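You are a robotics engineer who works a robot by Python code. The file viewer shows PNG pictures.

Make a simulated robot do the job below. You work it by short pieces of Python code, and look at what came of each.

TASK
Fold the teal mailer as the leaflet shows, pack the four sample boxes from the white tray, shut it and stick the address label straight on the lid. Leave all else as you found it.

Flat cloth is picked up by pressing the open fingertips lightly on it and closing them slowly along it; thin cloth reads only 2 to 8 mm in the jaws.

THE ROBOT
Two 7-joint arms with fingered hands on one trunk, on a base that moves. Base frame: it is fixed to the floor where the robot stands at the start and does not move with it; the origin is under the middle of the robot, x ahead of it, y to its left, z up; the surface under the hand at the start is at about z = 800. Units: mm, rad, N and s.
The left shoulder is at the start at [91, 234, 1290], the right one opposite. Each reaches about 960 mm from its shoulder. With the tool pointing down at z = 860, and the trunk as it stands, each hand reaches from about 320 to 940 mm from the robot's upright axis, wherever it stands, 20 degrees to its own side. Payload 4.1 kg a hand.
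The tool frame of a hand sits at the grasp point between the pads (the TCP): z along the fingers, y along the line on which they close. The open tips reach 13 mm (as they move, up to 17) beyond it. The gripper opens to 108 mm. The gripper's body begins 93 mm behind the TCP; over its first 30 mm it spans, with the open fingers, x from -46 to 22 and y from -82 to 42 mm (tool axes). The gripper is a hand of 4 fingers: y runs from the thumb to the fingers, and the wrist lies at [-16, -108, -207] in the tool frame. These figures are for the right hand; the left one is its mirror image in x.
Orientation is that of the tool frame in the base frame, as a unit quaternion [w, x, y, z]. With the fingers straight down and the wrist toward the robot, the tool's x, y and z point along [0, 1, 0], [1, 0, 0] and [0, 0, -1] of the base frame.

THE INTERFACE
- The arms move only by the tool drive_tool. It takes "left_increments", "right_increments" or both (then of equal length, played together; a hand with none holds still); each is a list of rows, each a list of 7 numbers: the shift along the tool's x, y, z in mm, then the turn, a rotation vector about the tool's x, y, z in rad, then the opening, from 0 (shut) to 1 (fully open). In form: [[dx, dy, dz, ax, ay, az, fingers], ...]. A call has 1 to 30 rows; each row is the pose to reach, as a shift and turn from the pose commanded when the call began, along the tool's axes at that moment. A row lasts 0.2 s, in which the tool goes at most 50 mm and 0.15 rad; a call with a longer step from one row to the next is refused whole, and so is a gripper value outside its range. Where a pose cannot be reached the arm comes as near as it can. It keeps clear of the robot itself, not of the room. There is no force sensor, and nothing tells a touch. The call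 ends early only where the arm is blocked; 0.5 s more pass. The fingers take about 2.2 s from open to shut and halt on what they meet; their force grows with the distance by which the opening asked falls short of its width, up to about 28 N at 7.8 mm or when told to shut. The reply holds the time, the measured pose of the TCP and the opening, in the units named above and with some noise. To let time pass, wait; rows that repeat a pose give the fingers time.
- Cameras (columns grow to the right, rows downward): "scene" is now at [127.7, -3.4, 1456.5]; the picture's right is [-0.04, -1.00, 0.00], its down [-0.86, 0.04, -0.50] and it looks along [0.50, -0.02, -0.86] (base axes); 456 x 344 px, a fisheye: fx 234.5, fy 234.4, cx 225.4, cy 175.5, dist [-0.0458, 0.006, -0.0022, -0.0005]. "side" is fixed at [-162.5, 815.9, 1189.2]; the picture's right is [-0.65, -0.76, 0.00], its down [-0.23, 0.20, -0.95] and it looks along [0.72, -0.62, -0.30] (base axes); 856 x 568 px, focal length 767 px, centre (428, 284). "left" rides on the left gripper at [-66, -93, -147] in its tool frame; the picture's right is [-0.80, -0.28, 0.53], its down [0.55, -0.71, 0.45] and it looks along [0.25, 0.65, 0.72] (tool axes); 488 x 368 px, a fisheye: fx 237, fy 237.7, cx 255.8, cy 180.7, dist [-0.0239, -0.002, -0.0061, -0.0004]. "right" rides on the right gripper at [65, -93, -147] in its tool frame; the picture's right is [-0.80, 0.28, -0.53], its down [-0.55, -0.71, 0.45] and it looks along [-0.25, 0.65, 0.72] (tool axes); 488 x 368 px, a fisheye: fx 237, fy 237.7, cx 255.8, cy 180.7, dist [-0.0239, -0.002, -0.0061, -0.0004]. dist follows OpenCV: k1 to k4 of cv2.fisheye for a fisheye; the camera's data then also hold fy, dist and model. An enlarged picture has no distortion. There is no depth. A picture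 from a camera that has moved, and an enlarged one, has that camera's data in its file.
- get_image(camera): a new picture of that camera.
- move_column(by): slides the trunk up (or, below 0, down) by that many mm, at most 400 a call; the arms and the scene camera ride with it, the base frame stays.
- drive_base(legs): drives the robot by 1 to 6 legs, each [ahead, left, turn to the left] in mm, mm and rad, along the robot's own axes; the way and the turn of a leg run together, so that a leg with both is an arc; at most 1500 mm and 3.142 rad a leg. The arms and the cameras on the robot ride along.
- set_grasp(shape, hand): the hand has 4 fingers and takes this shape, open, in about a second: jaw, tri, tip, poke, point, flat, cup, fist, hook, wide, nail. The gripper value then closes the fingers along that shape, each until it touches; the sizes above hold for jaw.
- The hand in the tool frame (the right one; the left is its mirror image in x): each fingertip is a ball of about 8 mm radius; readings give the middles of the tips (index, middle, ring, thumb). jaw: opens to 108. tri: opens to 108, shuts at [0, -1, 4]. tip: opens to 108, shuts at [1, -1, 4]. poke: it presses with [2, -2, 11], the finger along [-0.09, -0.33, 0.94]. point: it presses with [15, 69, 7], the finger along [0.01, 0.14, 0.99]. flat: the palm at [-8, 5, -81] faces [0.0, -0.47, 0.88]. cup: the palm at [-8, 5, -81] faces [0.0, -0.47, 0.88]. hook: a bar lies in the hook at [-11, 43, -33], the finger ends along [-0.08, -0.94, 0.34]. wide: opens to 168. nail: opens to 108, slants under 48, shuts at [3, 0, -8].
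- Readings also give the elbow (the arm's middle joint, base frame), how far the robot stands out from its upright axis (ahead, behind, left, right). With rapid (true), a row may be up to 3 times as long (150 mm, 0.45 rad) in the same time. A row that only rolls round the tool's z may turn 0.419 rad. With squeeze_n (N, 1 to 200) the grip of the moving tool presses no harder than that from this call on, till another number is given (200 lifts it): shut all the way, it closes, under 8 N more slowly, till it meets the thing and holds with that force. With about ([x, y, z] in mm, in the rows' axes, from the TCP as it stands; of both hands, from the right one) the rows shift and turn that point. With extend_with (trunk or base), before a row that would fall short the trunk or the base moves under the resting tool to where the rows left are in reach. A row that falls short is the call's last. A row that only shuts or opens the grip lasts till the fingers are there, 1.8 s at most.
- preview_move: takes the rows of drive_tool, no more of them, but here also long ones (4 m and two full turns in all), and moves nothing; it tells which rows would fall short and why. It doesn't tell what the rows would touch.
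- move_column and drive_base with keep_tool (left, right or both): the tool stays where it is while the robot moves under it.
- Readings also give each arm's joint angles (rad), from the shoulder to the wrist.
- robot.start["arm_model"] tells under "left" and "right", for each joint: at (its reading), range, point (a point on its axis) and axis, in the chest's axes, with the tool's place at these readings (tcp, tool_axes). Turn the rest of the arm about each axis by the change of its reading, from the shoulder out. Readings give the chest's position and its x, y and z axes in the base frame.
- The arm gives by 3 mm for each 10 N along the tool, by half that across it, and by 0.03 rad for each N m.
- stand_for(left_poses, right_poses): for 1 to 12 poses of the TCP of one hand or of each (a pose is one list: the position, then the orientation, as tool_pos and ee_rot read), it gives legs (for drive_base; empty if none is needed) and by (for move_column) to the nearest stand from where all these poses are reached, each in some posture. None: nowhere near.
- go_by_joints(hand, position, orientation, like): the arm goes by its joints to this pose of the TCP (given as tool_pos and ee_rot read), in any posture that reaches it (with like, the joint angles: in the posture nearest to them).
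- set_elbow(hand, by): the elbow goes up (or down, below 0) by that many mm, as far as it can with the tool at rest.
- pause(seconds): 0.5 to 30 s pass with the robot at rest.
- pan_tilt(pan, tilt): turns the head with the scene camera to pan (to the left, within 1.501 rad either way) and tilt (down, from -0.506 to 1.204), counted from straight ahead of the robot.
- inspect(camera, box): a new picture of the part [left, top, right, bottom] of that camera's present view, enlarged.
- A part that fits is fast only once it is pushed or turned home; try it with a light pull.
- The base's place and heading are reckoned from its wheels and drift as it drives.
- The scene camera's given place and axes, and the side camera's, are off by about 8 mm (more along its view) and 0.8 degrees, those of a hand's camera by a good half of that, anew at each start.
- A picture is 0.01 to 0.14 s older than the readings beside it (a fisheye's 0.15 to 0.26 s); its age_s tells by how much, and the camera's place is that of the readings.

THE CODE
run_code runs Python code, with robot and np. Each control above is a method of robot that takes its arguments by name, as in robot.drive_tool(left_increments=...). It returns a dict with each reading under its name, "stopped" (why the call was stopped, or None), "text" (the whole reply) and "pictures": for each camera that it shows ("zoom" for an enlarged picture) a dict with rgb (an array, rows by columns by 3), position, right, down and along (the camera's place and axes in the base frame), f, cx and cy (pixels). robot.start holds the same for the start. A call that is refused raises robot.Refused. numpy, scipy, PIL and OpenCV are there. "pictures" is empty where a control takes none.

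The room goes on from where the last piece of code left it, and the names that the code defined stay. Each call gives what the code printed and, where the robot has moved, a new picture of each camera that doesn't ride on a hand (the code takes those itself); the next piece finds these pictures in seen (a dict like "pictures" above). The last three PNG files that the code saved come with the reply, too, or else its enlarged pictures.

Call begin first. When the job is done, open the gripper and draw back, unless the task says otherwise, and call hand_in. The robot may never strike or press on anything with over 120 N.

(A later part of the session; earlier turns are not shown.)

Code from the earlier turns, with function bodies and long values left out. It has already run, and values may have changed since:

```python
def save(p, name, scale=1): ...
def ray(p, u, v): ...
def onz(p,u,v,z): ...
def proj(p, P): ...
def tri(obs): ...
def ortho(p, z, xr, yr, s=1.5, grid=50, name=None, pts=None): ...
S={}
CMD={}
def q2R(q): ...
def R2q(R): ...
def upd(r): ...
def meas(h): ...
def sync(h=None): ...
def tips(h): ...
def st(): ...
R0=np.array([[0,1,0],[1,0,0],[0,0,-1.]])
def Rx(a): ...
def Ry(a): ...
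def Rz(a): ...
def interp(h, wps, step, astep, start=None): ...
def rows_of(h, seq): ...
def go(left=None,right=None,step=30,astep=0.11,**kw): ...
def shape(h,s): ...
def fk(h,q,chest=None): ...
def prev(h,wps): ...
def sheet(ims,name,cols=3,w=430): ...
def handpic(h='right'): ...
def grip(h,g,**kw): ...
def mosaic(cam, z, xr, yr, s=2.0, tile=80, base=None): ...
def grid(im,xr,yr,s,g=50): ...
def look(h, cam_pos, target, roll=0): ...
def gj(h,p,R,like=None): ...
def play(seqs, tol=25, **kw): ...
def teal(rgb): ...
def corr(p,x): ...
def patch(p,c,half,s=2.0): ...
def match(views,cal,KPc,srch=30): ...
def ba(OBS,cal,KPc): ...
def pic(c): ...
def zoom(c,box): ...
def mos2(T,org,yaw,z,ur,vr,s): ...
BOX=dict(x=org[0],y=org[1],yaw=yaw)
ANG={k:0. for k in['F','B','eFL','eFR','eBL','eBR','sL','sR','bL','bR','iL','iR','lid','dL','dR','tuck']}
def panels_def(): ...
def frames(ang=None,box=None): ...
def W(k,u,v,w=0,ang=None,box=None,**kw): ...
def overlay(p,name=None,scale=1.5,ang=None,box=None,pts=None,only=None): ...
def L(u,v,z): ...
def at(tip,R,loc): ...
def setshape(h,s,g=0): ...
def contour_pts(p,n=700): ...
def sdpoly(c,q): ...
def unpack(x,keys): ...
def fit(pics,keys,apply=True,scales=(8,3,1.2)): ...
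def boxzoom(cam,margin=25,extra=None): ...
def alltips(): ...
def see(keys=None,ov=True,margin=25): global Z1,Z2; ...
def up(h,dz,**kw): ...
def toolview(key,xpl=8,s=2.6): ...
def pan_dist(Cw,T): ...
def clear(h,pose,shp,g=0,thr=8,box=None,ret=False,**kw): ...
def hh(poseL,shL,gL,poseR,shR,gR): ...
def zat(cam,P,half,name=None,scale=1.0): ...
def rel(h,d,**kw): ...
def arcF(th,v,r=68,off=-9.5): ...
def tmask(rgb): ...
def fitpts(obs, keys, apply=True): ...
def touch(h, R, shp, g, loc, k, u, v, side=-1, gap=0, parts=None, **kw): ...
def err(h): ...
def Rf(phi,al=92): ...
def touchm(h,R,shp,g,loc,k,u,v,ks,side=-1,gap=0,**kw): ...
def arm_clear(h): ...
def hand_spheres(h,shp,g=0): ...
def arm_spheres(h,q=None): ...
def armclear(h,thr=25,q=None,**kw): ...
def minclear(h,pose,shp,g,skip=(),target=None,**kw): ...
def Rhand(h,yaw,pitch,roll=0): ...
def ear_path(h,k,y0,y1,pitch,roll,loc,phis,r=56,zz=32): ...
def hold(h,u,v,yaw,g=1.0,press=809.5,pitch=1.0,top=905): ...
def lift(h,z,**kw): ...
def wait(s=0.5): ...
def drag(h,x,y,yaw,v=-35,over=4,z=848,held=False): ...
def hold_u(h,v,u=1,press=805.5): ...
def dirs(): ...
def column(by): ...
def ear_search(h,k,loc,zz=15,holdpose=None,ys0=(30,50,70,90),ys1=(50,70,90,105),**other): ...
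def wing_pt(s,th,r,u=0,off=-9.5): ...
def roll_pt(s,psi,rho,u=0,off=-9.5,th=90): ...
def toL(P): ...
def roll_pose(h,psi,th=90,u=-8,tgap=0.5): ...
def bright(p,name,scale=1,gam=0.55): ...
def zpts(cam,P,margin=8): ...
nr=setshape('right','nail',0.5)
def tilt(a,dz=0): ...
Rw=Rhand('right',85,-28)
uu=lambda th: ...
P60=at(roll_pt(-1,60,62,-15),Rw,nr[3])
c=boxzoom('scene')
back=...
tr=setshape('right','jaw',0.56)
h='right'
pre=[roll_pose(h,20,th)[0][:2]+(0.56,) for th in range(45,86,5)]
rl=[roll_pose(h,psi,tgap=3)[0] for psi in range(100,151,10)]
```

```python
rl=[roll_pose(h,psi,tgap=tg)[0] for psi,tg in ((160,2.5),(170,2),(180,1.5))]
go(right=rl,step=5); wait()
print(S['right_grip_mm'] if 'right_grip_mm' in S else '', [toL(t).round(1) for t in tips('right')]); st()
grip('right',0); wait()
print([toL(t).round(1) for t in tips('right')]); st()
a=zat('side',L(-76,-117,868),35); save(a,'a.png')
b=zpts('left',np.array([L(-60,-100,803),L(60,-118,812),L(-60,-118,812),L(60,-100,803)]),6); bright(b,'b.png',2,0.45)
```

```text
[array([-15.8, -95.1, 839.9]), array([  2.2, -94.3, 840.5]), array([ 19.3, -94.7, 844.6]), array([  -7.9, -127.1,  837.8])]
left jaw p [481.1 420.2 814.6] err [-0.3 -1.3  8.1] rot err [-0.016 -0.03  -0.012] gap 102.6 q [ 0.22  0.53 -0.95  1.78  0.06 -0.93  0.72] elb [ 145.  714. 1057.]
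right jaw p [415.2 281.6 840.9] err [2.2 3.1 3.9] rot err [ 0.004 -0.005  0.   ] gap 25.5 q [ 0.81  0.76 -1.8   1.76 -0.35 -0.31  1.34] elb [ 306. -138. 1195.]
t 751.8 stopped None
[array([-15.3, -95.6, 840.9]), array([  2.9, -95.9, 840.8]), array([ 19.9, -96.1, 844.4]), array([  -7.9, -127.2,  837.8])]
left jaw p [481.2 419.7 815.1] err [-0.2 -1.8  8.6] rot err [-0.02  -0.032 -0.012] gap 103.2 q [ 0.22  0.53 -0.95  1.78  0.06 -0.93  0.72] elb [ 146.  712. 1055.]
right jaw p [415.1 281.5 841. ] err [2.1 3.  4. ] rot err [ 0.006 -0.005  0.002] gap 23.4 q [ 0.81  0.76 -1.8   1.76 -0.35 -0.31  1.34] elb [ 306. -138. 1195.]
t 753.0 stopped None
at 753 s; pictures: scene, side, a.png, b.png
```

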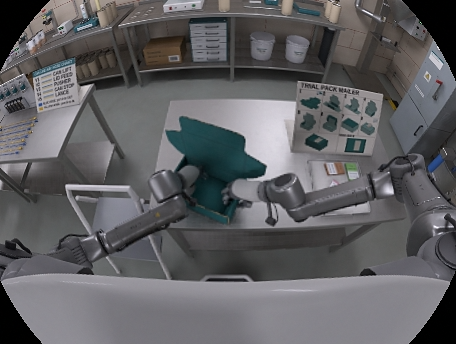

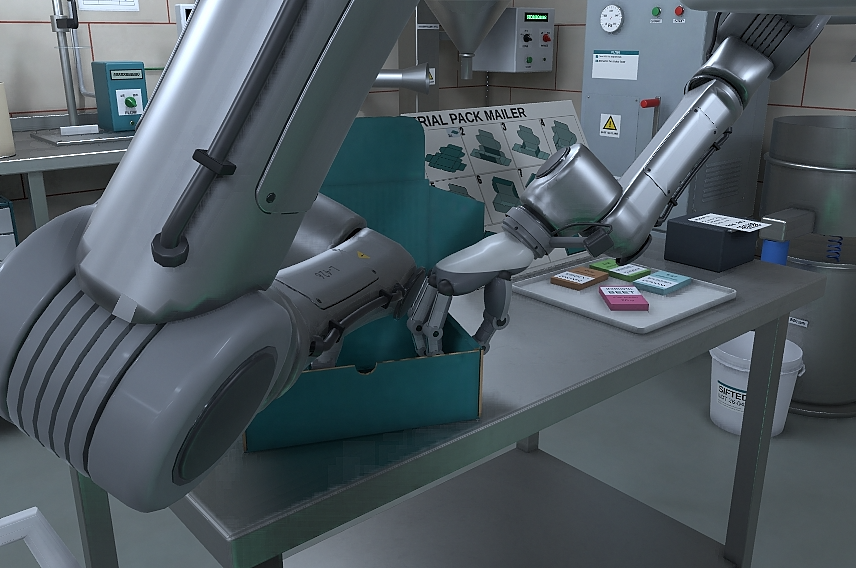

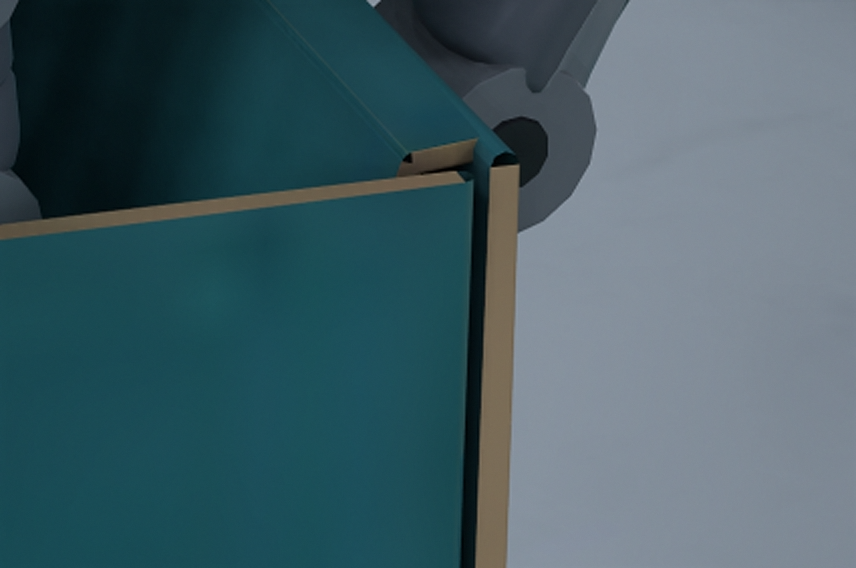

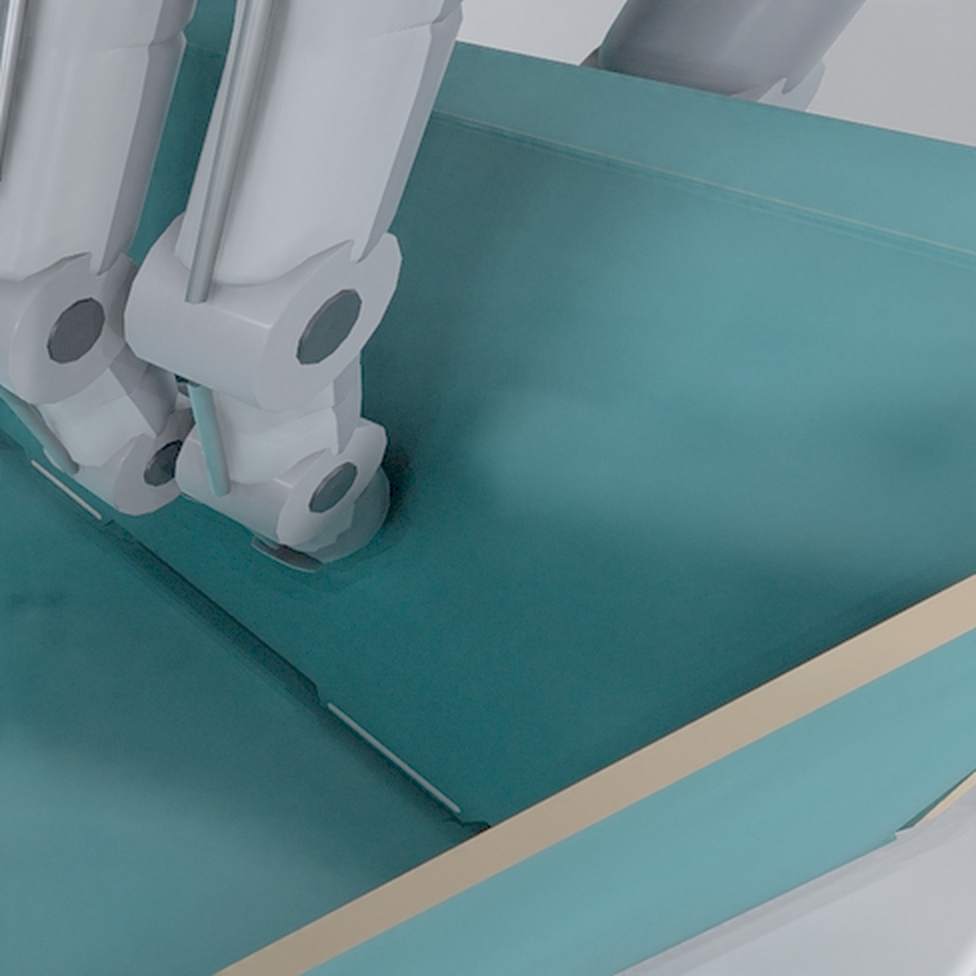

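```python
gk=[k for k in S if 'right' in k and ('open' in k or 'gap' in k or 'grip' in k)]; print(gk)
for i in range(5):
    up('right',2.5); wait()
    print(i,[S[k] for k in gk],err('right'),err('left'),[toL(t).round(1)[1:] for t in tips('right')])
    if S[gk[0]]<11.5: break
a=zat('side',L(-76,-117,868),35); save(a,'a.png')
b=zpts('left',np.array([L(-60,-100,803),L(60,-118,812),L(-60,-118,812),L(60,-100,803)]),6); bright(b,'b.png',2,0.45)
```

```text
['right_finger_gap']
0 [23.0] [0.9 1.7 0.2] [ 0. -2.  9.] [array([-97.3, 839.6]), array([-97.6, 839.5]), array([-97.9, 843.1]), array([-128.9,  836.6])]
1 [18.7] [ 0.  -0.1 -1.3] [-0.1 -2.2  8.5] [array([-104.1,  840.3]), array([-103.1,  840.3]), array([-103.4,  844.2]), array([-130.1,  838.3])]
2 [10.5] [ 0.   0.3 -2.9] [ 0.1 -2.2  8.3] [array([-106.8,  839.6]), array([-106.9,  840.3]), array([-105. ,  844.5]), array([-127.5,  839.7])]
at 757 s; pictures: scene, side, a.png, b.png
```

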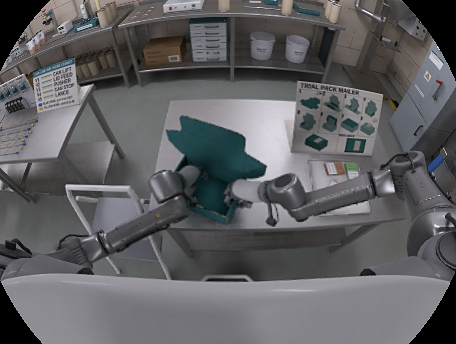

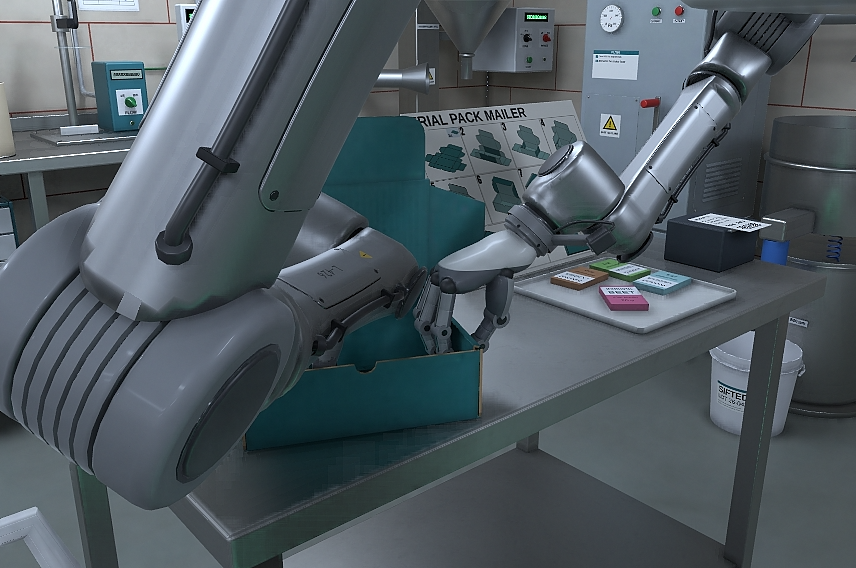

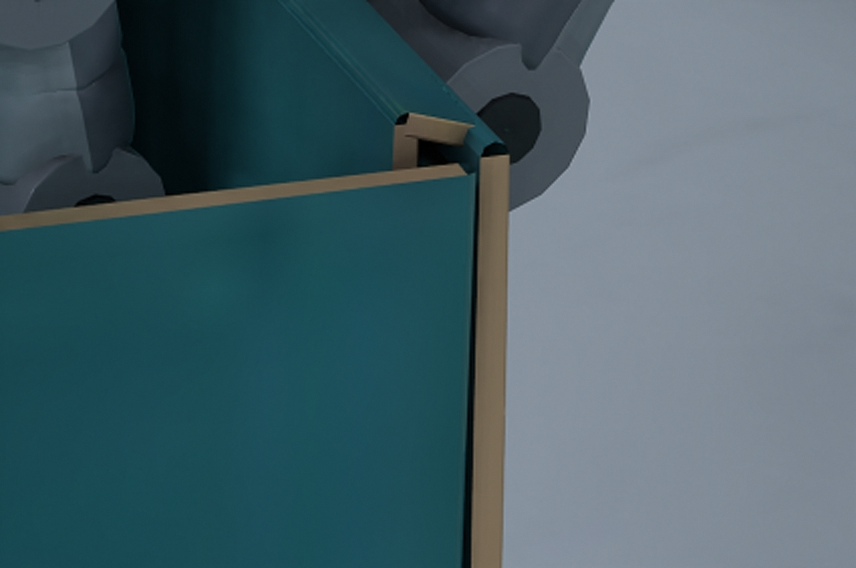

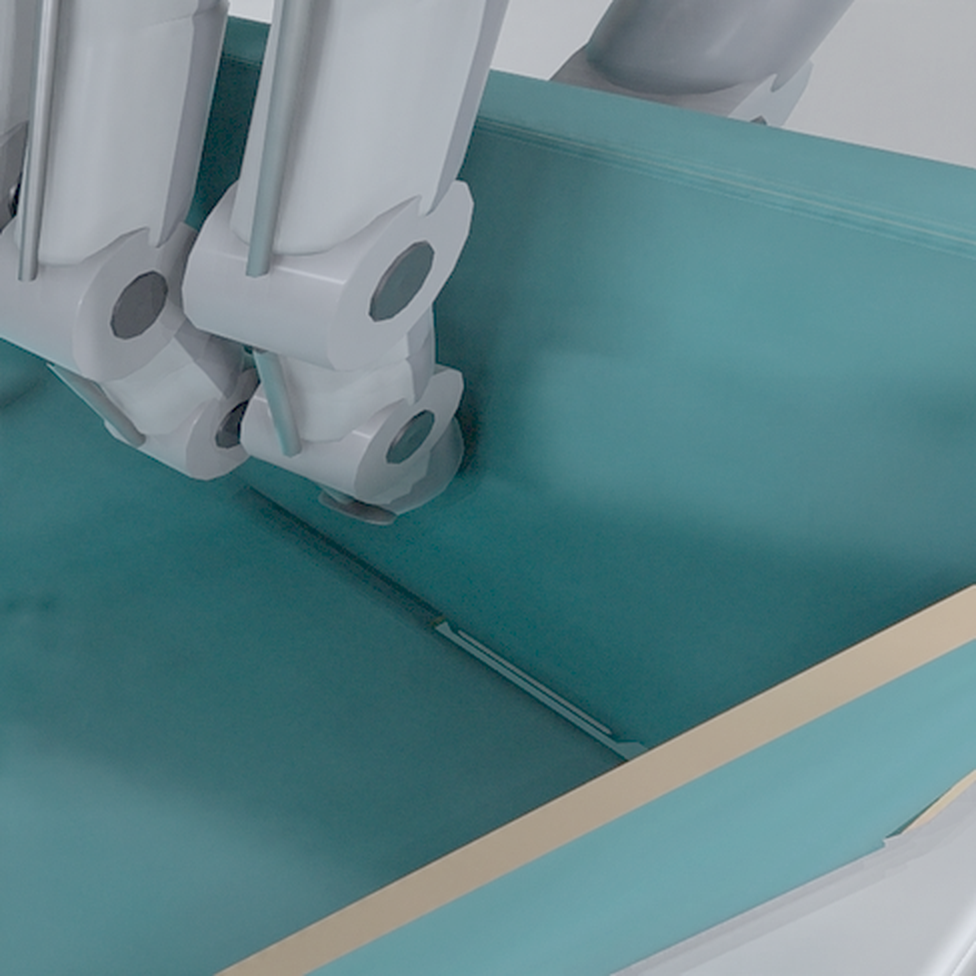

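```python
up('right',-10,step=2.5); wait()
print(S[gk[0]],err('right'),err('left'))
c=zat('side',L(-76,-117,868),35); save(c,'c.png')
up('right',2); grip('right',0.4); wait()
a=zat('side',L(-76,-117,868),35); save(a,'a.png')
b=zpts('left',np.array([L(-60,-100,803),L(60,-118,812),L(-60,-118,812),L(60,-100,803)]),6); bright(b,'b.png',2,0.45)
```

```text
8.2 [-1.3 -0.8  6. ] [ 0.2 -2.8  8.2]
at 762 s; pictures: scene, side, c.png, a.png, b.png
```

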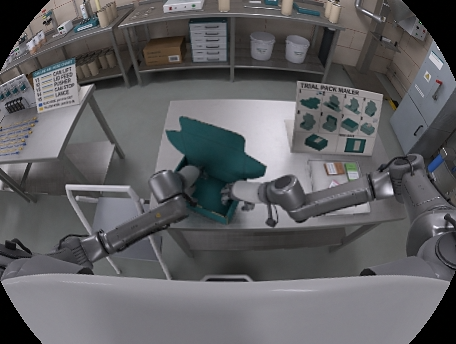

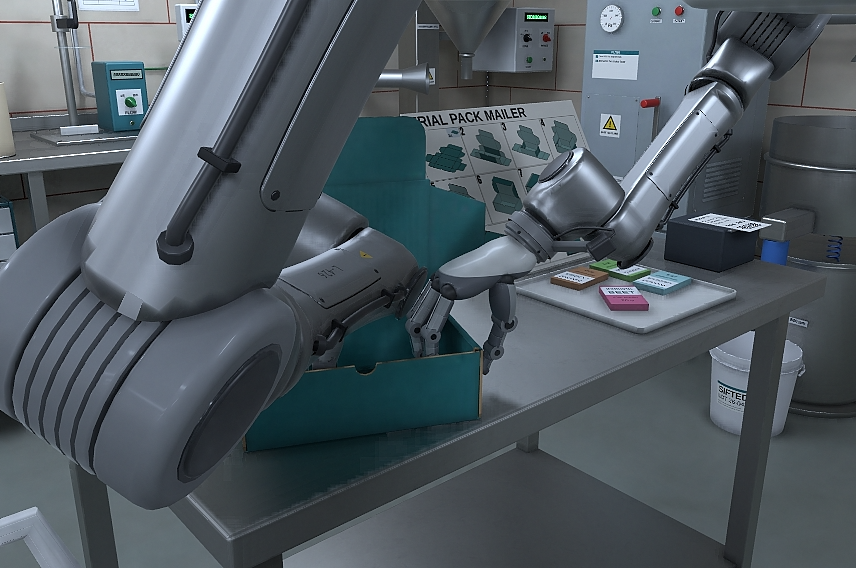

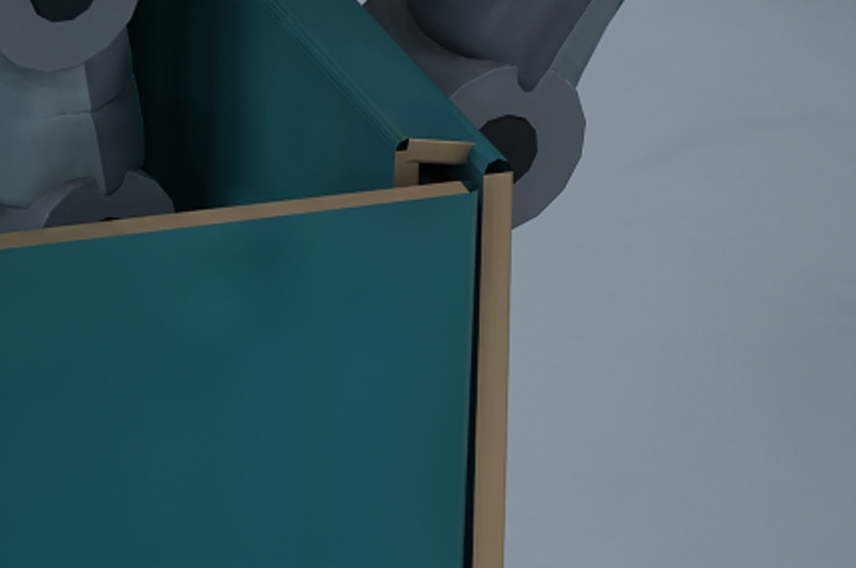

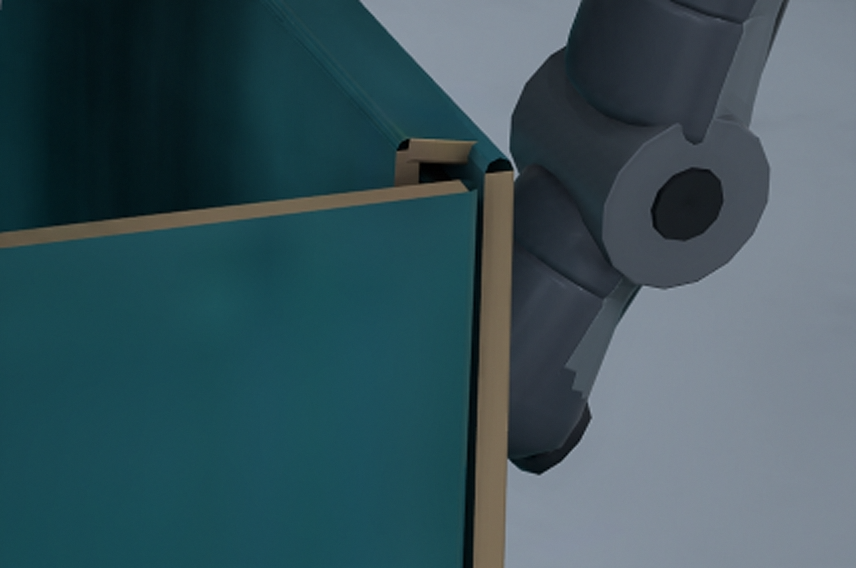

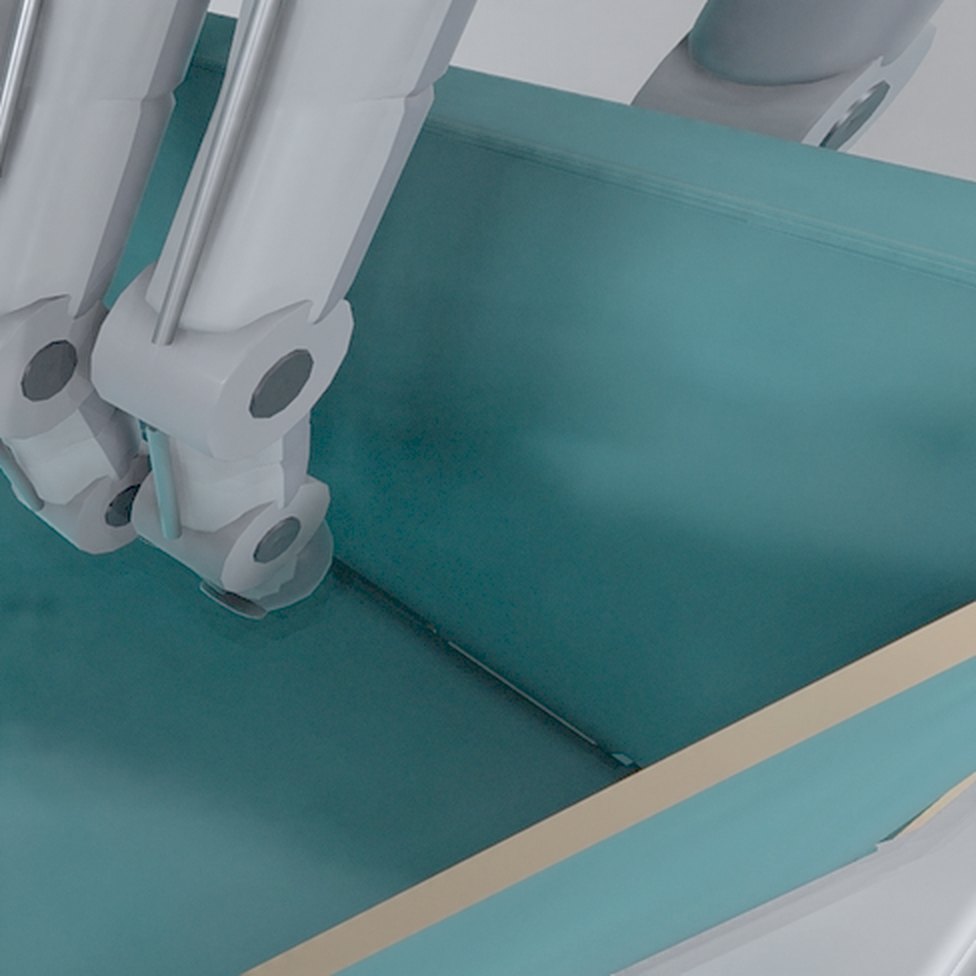

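```python
ANG.update(sR=90,bR=90,iR=90,eFL=90,eFR=90,eBL=90,eBR=90)
go(right=(L(-8,-117,925),Rhand('right',90,0)),step=15)
see(['x','y','yaw'])
tr=np.array(S['right_fingertips']); locr=(0,(tr[0][1]+tr[1][1])/2,4); print(tr)
Rr=Rhand('right',90,0)
P=lambda z: at(L(-2,-116.5,z),Rr,locr)
go(right=[P(925),P(895)],step=15); print([toL(t).round(1) for t in tips('right')])
go(right=P(880),step=2); wait(); print(err('right'),[toL(t).round(1) for t in tips('right')])
c=zat('side',L(-76,-117,868),35); save(c,'c.png')
go(right=[P(900),P(940)],step=10)
a=zat('side',L(-76,-117,868),35); save(a,'a.png')
b=zpts('left',np.array([L(-60,-100,803),L(60,-118,812),L(-60,-118,812),L(60,-100,803)]),6); bright(b,'b.png',2,0.45)
```

```text
{'x': 468.1, 'y': 383.9, 'yaw': -24.4} inl 0.33 out 0.1
[[  8.6  28.3   4.2]
 [ -9.5  29.4   3.8]
 [-26.8  30.1  -0.7]
 [ -1.8 -29.9   3.1]]
[array([ -10.2, -117.8,  894.3]), array([   7.9, -116.8,  894.8]), array([  25.1, -116.2,  899.3]), array([   0. , -176.1,  895. ])]
[0.3 1.4 8.7] [array([ -10.7, -115.4,  889.4]), array([   7.2, -114.4,  889.6]), array([  24.5, -113.9,  894.1]), array([  -0.5, -173.7,  888.9])]
at 769 s; pictures: scene, side, c.png, a.png, b.png
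```

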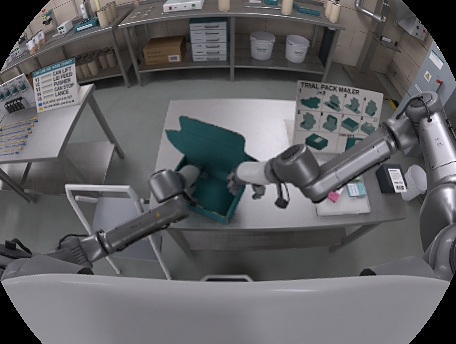

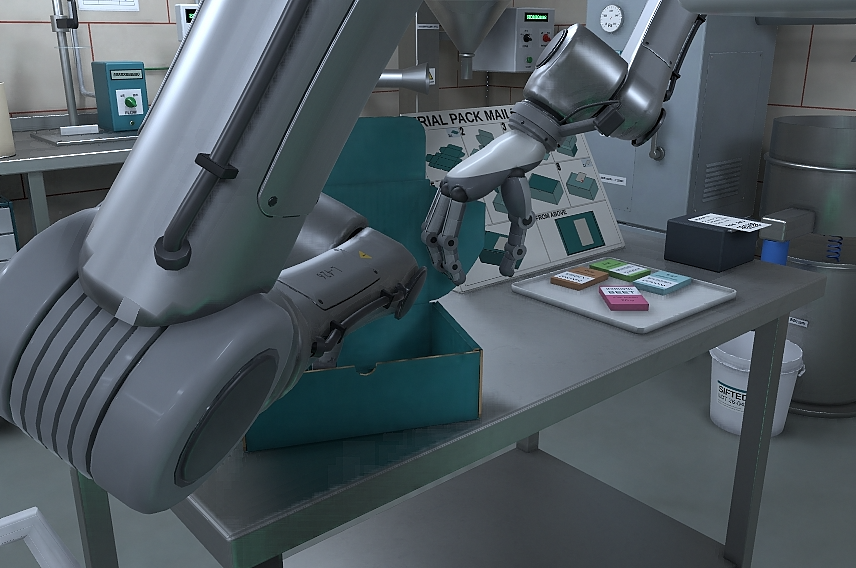

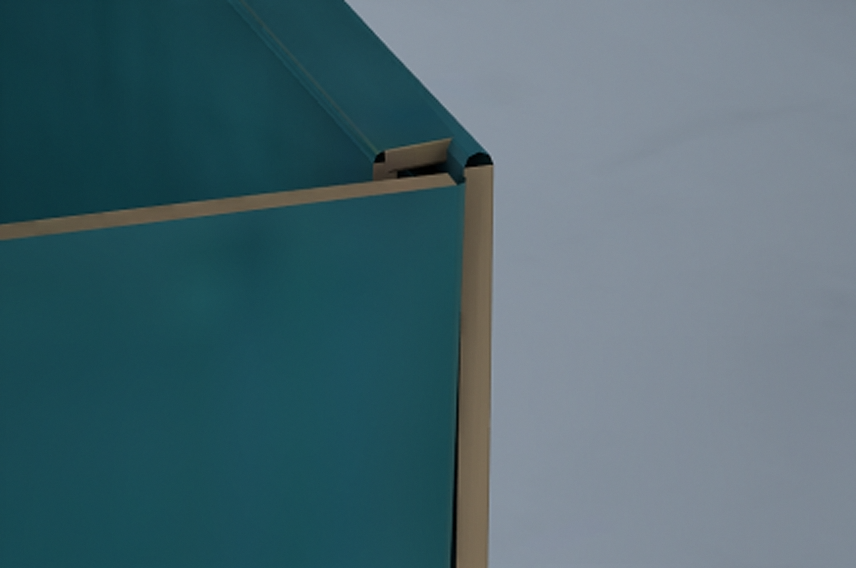

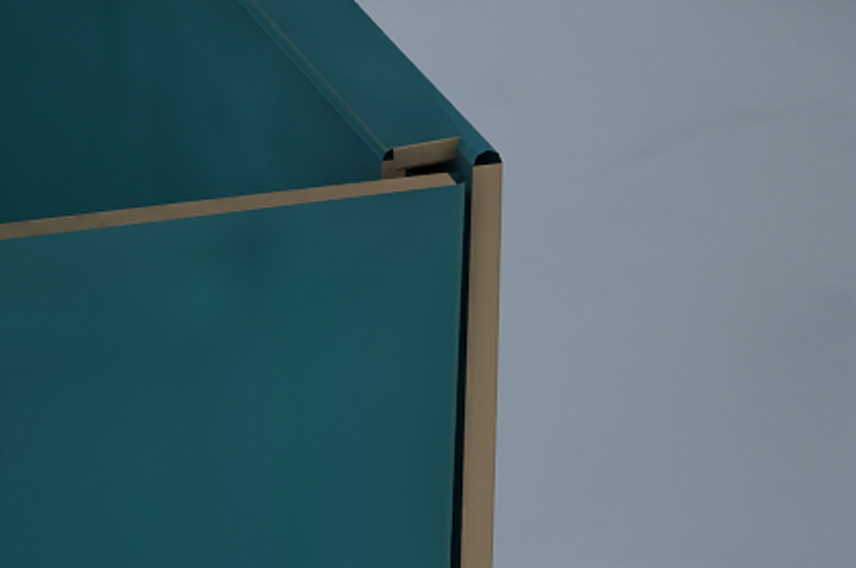

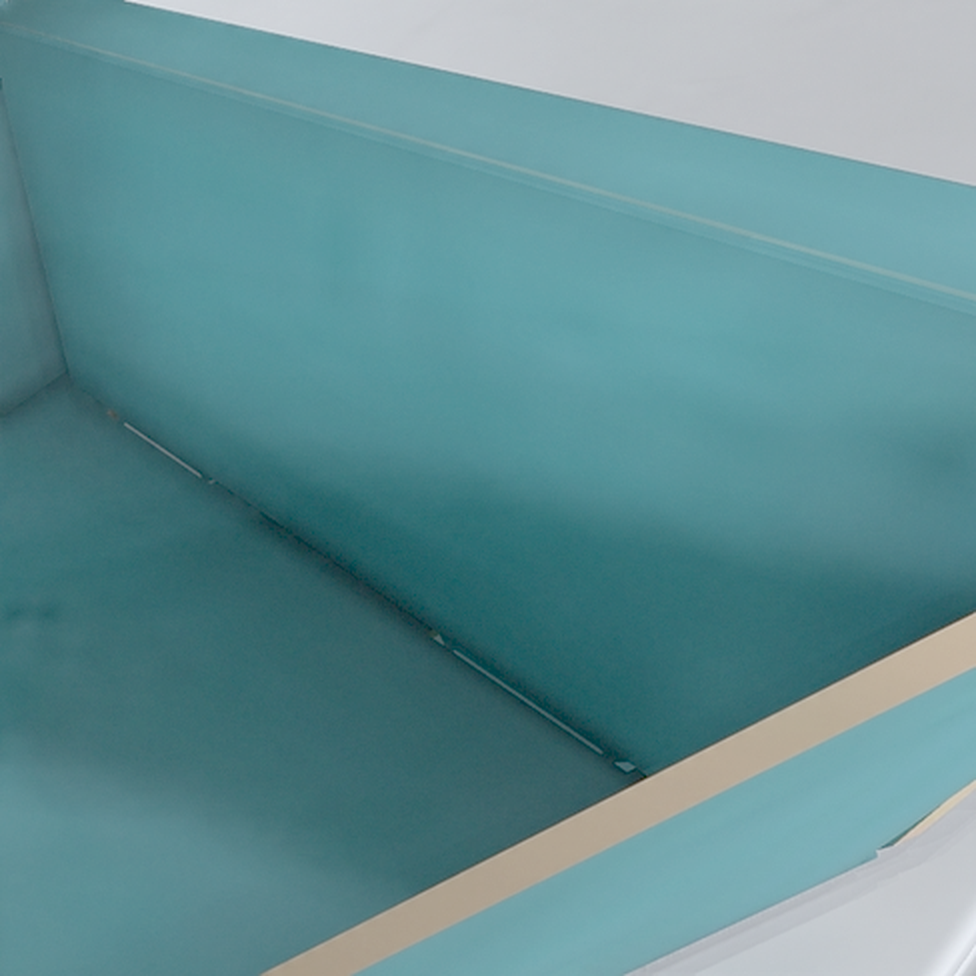

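```python
Rh=Rhand('left',0,1.5)
go(left=(L(-4,40,824),Rh),step=5); grip('left',0.75)
go(left=[(L(-12,40,850),Rh),(L(-14,40,920),Rh)],step=15)
go(right=(np.array([380,-20,1020.]),Rz(35)@R0),step=30)
see(['x','y','yaw','B','lid'])
z=zpts('scene',np.array([[659,39,800],[659,-384,800],[811,39,1065],[811,-384,1065.]]),2); save(z,'a.png',2.4)
z=zpts('side',np.array([[375,-25,800],[650,-25,800],[375,-400,800],[650,-400,900.]]),2); save(z,'c.png',1.5)
```

```text
{'x': 473.0, 'y': 381.2, 'yaw': -24.1, 'B': 93.3, 'lid': -1.4} inl 0.34 out 0.16
at 777 s; pictures: scene, side, b.png, a.png, c.png
```

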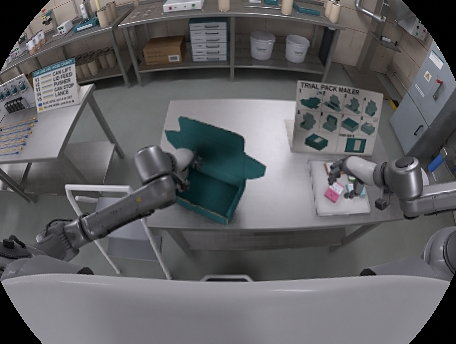

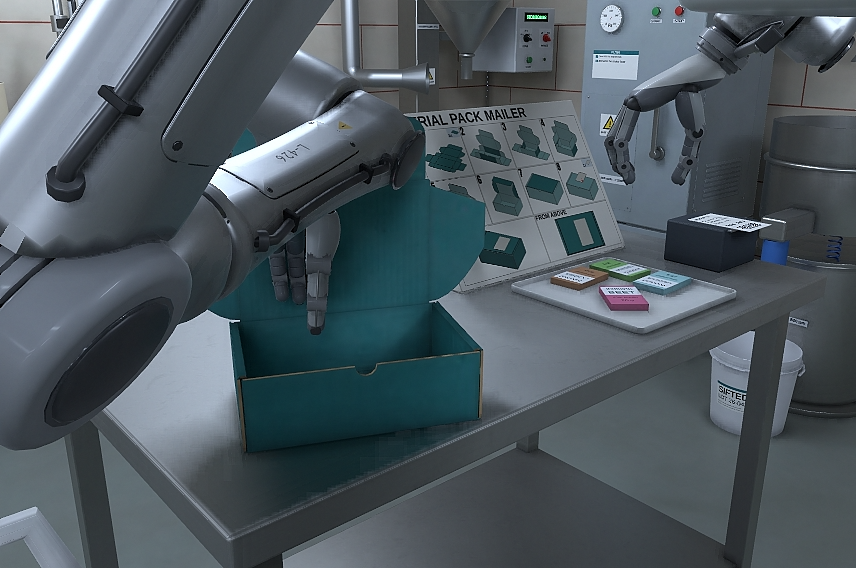

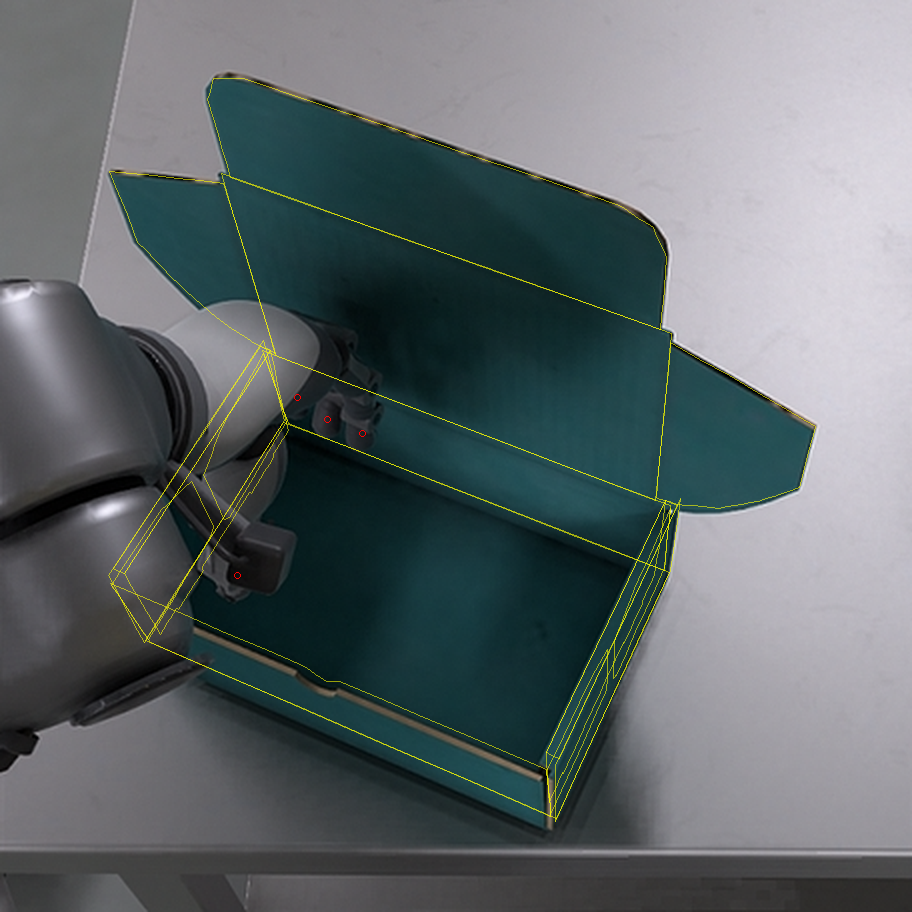

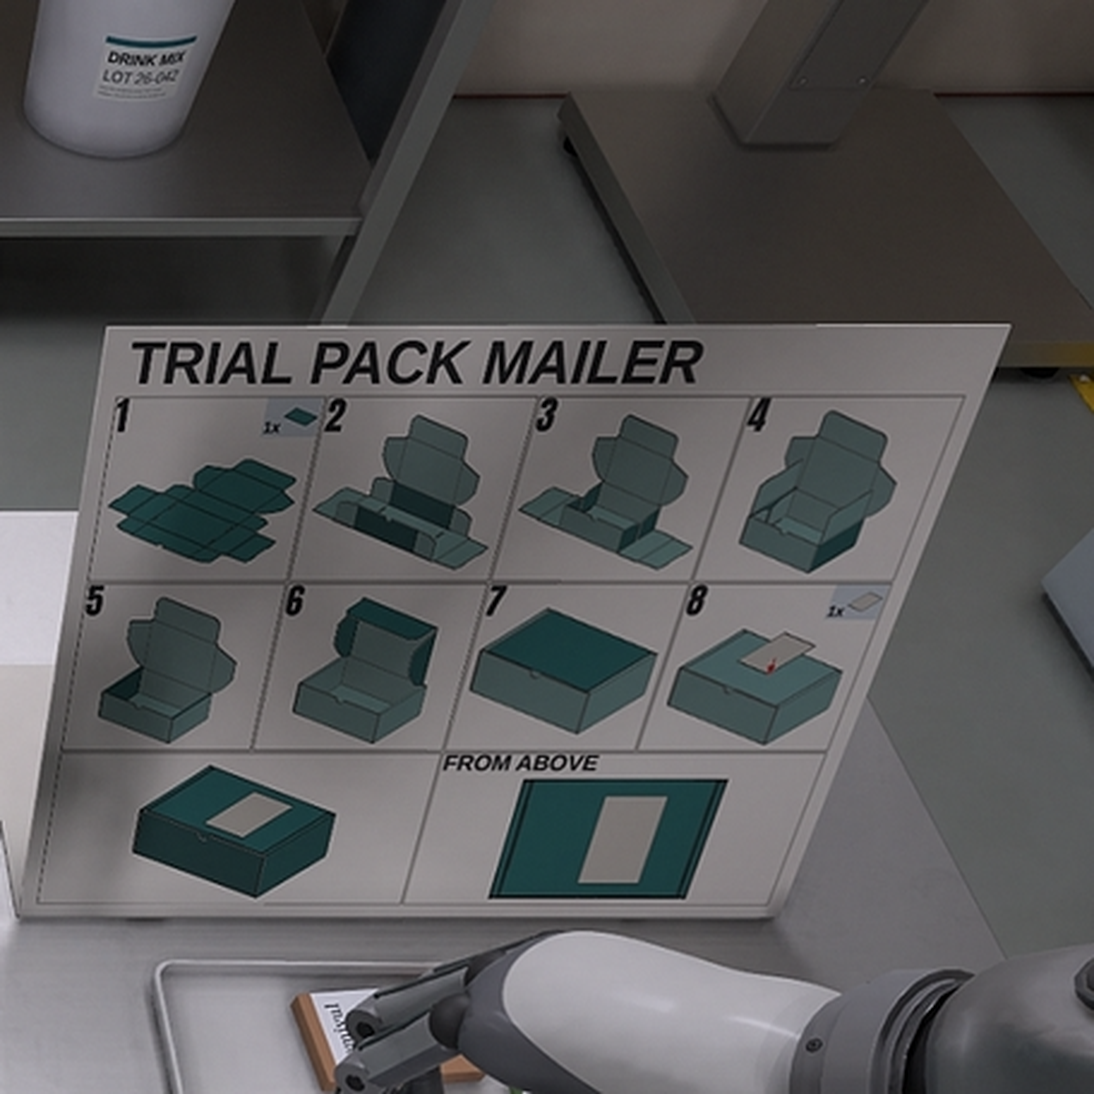

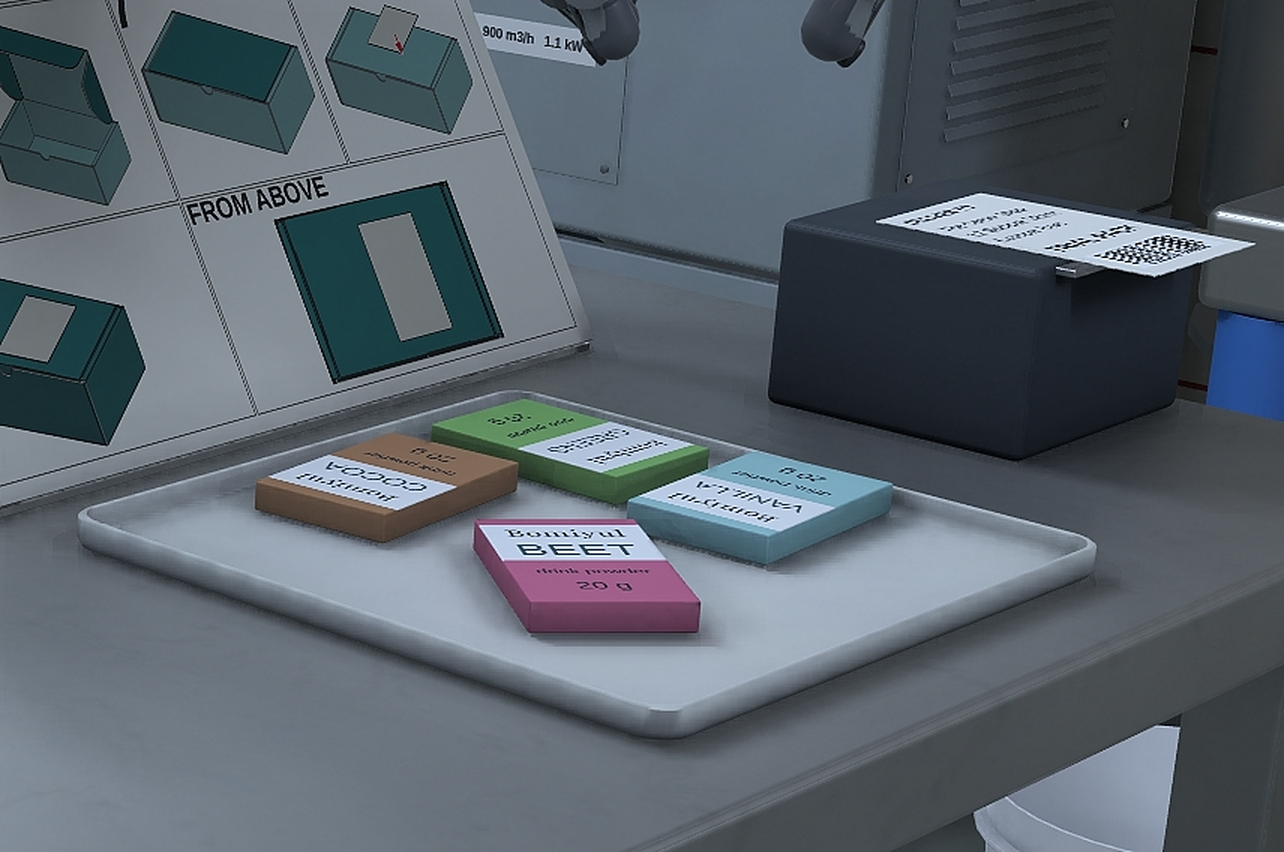

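```python
ANG.update(B=89.6,lid=2.2); see(['x','y','yaw'])
go(right=(np.array([330,60,1060.]),Rz(20)@R0),step=30)
Zl=zpts('scene',np.array([[668,-190,815],[668,-345,815],[712,-190,893],[712,-345,893.]]),2); save(Zl,'a.png',2)
Zt=zpts('scene',np.array([[375,-25,800],[650,-25,800],[375,-270,800],[650,-270,800.]]),2); save(Zt,'b.png',2.4)
Zs=zpts('side',np.array([[430,-60,800],[640,-60,800],[430,-260,800],[640,-260,830.]]),2); save(Zs,'c.png',1.5)
```

```text
{'x': 468.1, 'y': 384.0, 'yaw': -24.2} inl 0.38 out 0.12
MSG {'right hand out of reach, approached as far as the arm can': 'row 3 (row 3: joint 3, 4 at its end (1 is at the shoulder); short by 10.0 mm and 0.017 rad)'}
STOPPED: None ['right']
left jaw p [470.1 425.9 923.8] err [-1.7 -0.2  3.8] rot err [-0.002 -0.001 -0.007] gap 81.7 q [ 0.29  0.63 -0.92  2.11  0.2  -1.23  0.74] elb [ 170.  747. 1089.]
right jaw p [ 343.6   32.2 1043.5] err [ 13.6 -27.8 -16.5] rot err [ 0.009 -0.001  0.086] gap 43.6 q [ 1.44  1.52 -2.54  2.51 -0.43 -0.73  1.91] elb [ 204. -278. 1471.]
t 778.9 stopped None
Traceback (most recent call last):
  File "code107", line 2, in <module>
    go(right=(np.array([330,60,1060.]),Rz(20)@R0),step=30)
    ~~^^^^^^^^^^^^^^^^^^^^^^^^^^^^^^^^^^^^^^^^^^^^^^^^^^^^
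  File "code7", line 68, in go
    return play(seqs,**kw)
  File "code14", line 25, in play
    raise RuntimeError('move ended early')
RuntimeError: move ended early
at 779 s; pictures: scene, side, a.png, b.png
```

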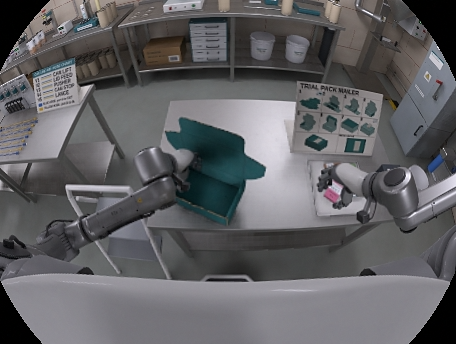

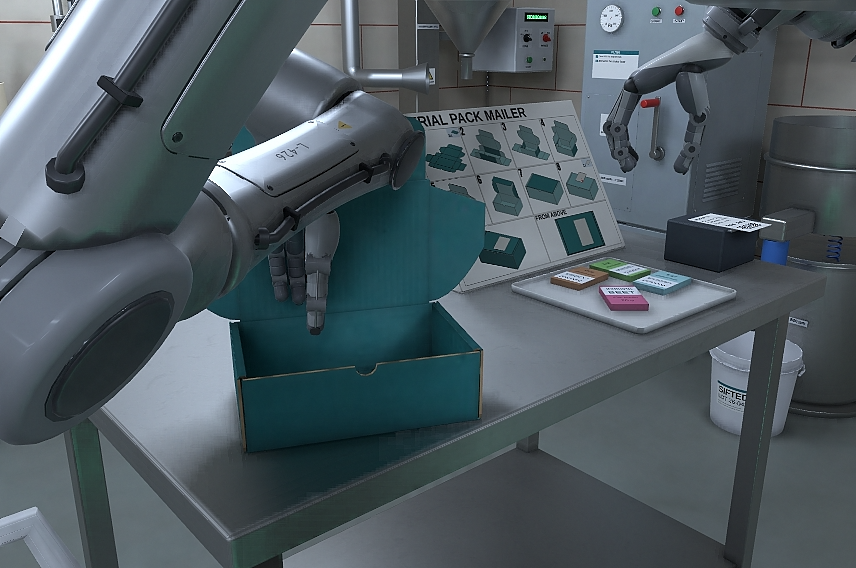

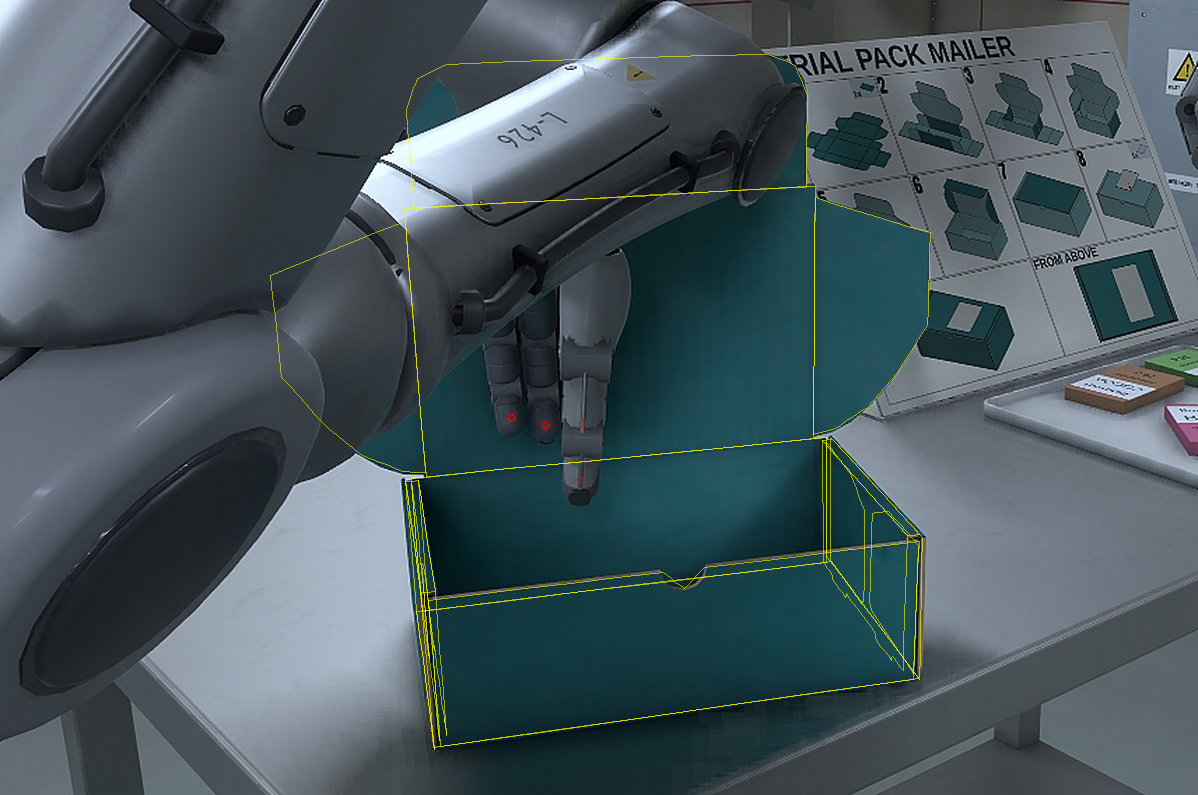

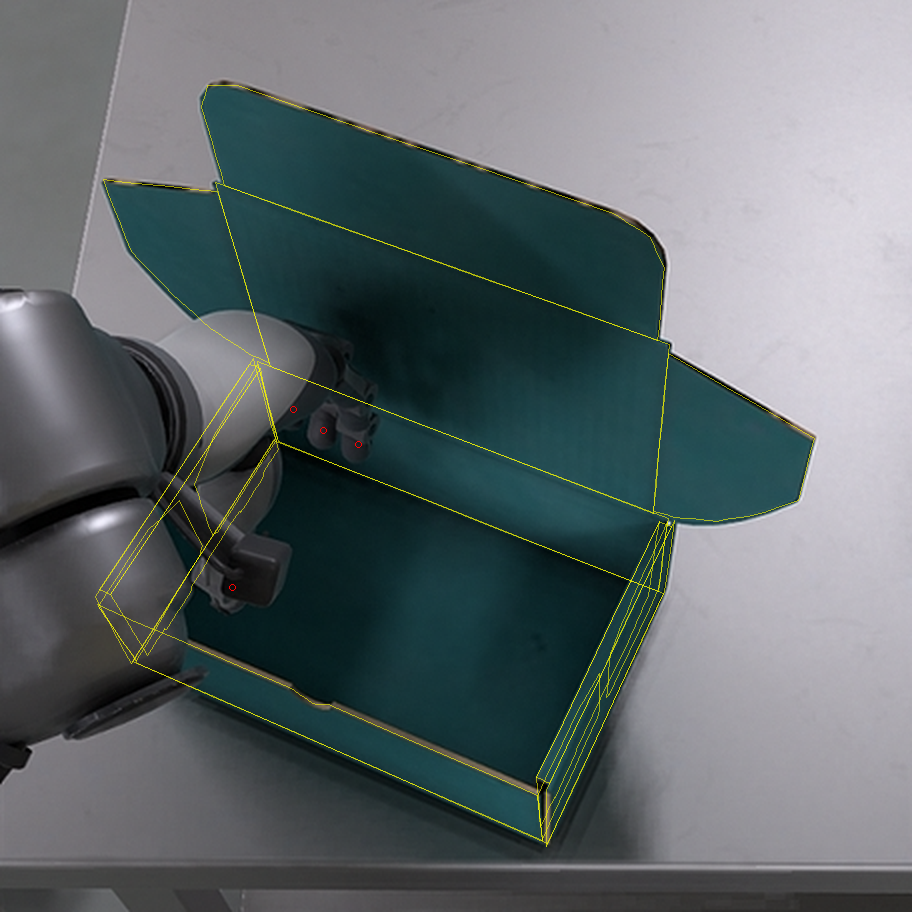

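```python
go(right=(np.array([420,20,960.]),Rz(40)@R0),step=25)
go(left=(L(-50,30,920),Rhand('left',0,0),0.4),step=20)
drag('left',522,322,-5,v=25,over=0)
go(left=(np.array([470,560,960.]),Rz(-60)@R0),right=(np.array([430,110,960.]),Rz(60)@R0),step=25)
see(['x','y','yaw']); st()
```

```text
{'x': 519.6, 'y': 331.3, 'yaw': 0.3} inl 0.53 out 0.15
left jaw p [470.4 560.3 960.2] err [0.4 0.3 0.2] rot err [-0.001 -0.004 -0.008] gap 47.5 q [ 0.37  1.14 -0.82  2.14  1.07 -0.79 -0.12] elb [ 168.  876. 1234.]
right jaw p [431.2 111.3 959.9] err [ 1.2  1.3 -0.1] rot err [-0.006 -0.     0.004] gap 43.6 q [ 1.31  1.18 -2.22  2.06 -0.39 -0.22  1.65] elb [ 309. -219. 1406.]
t 797.5 stopped None
at 798 s; pictures: scene, side, a.png, b.png
```

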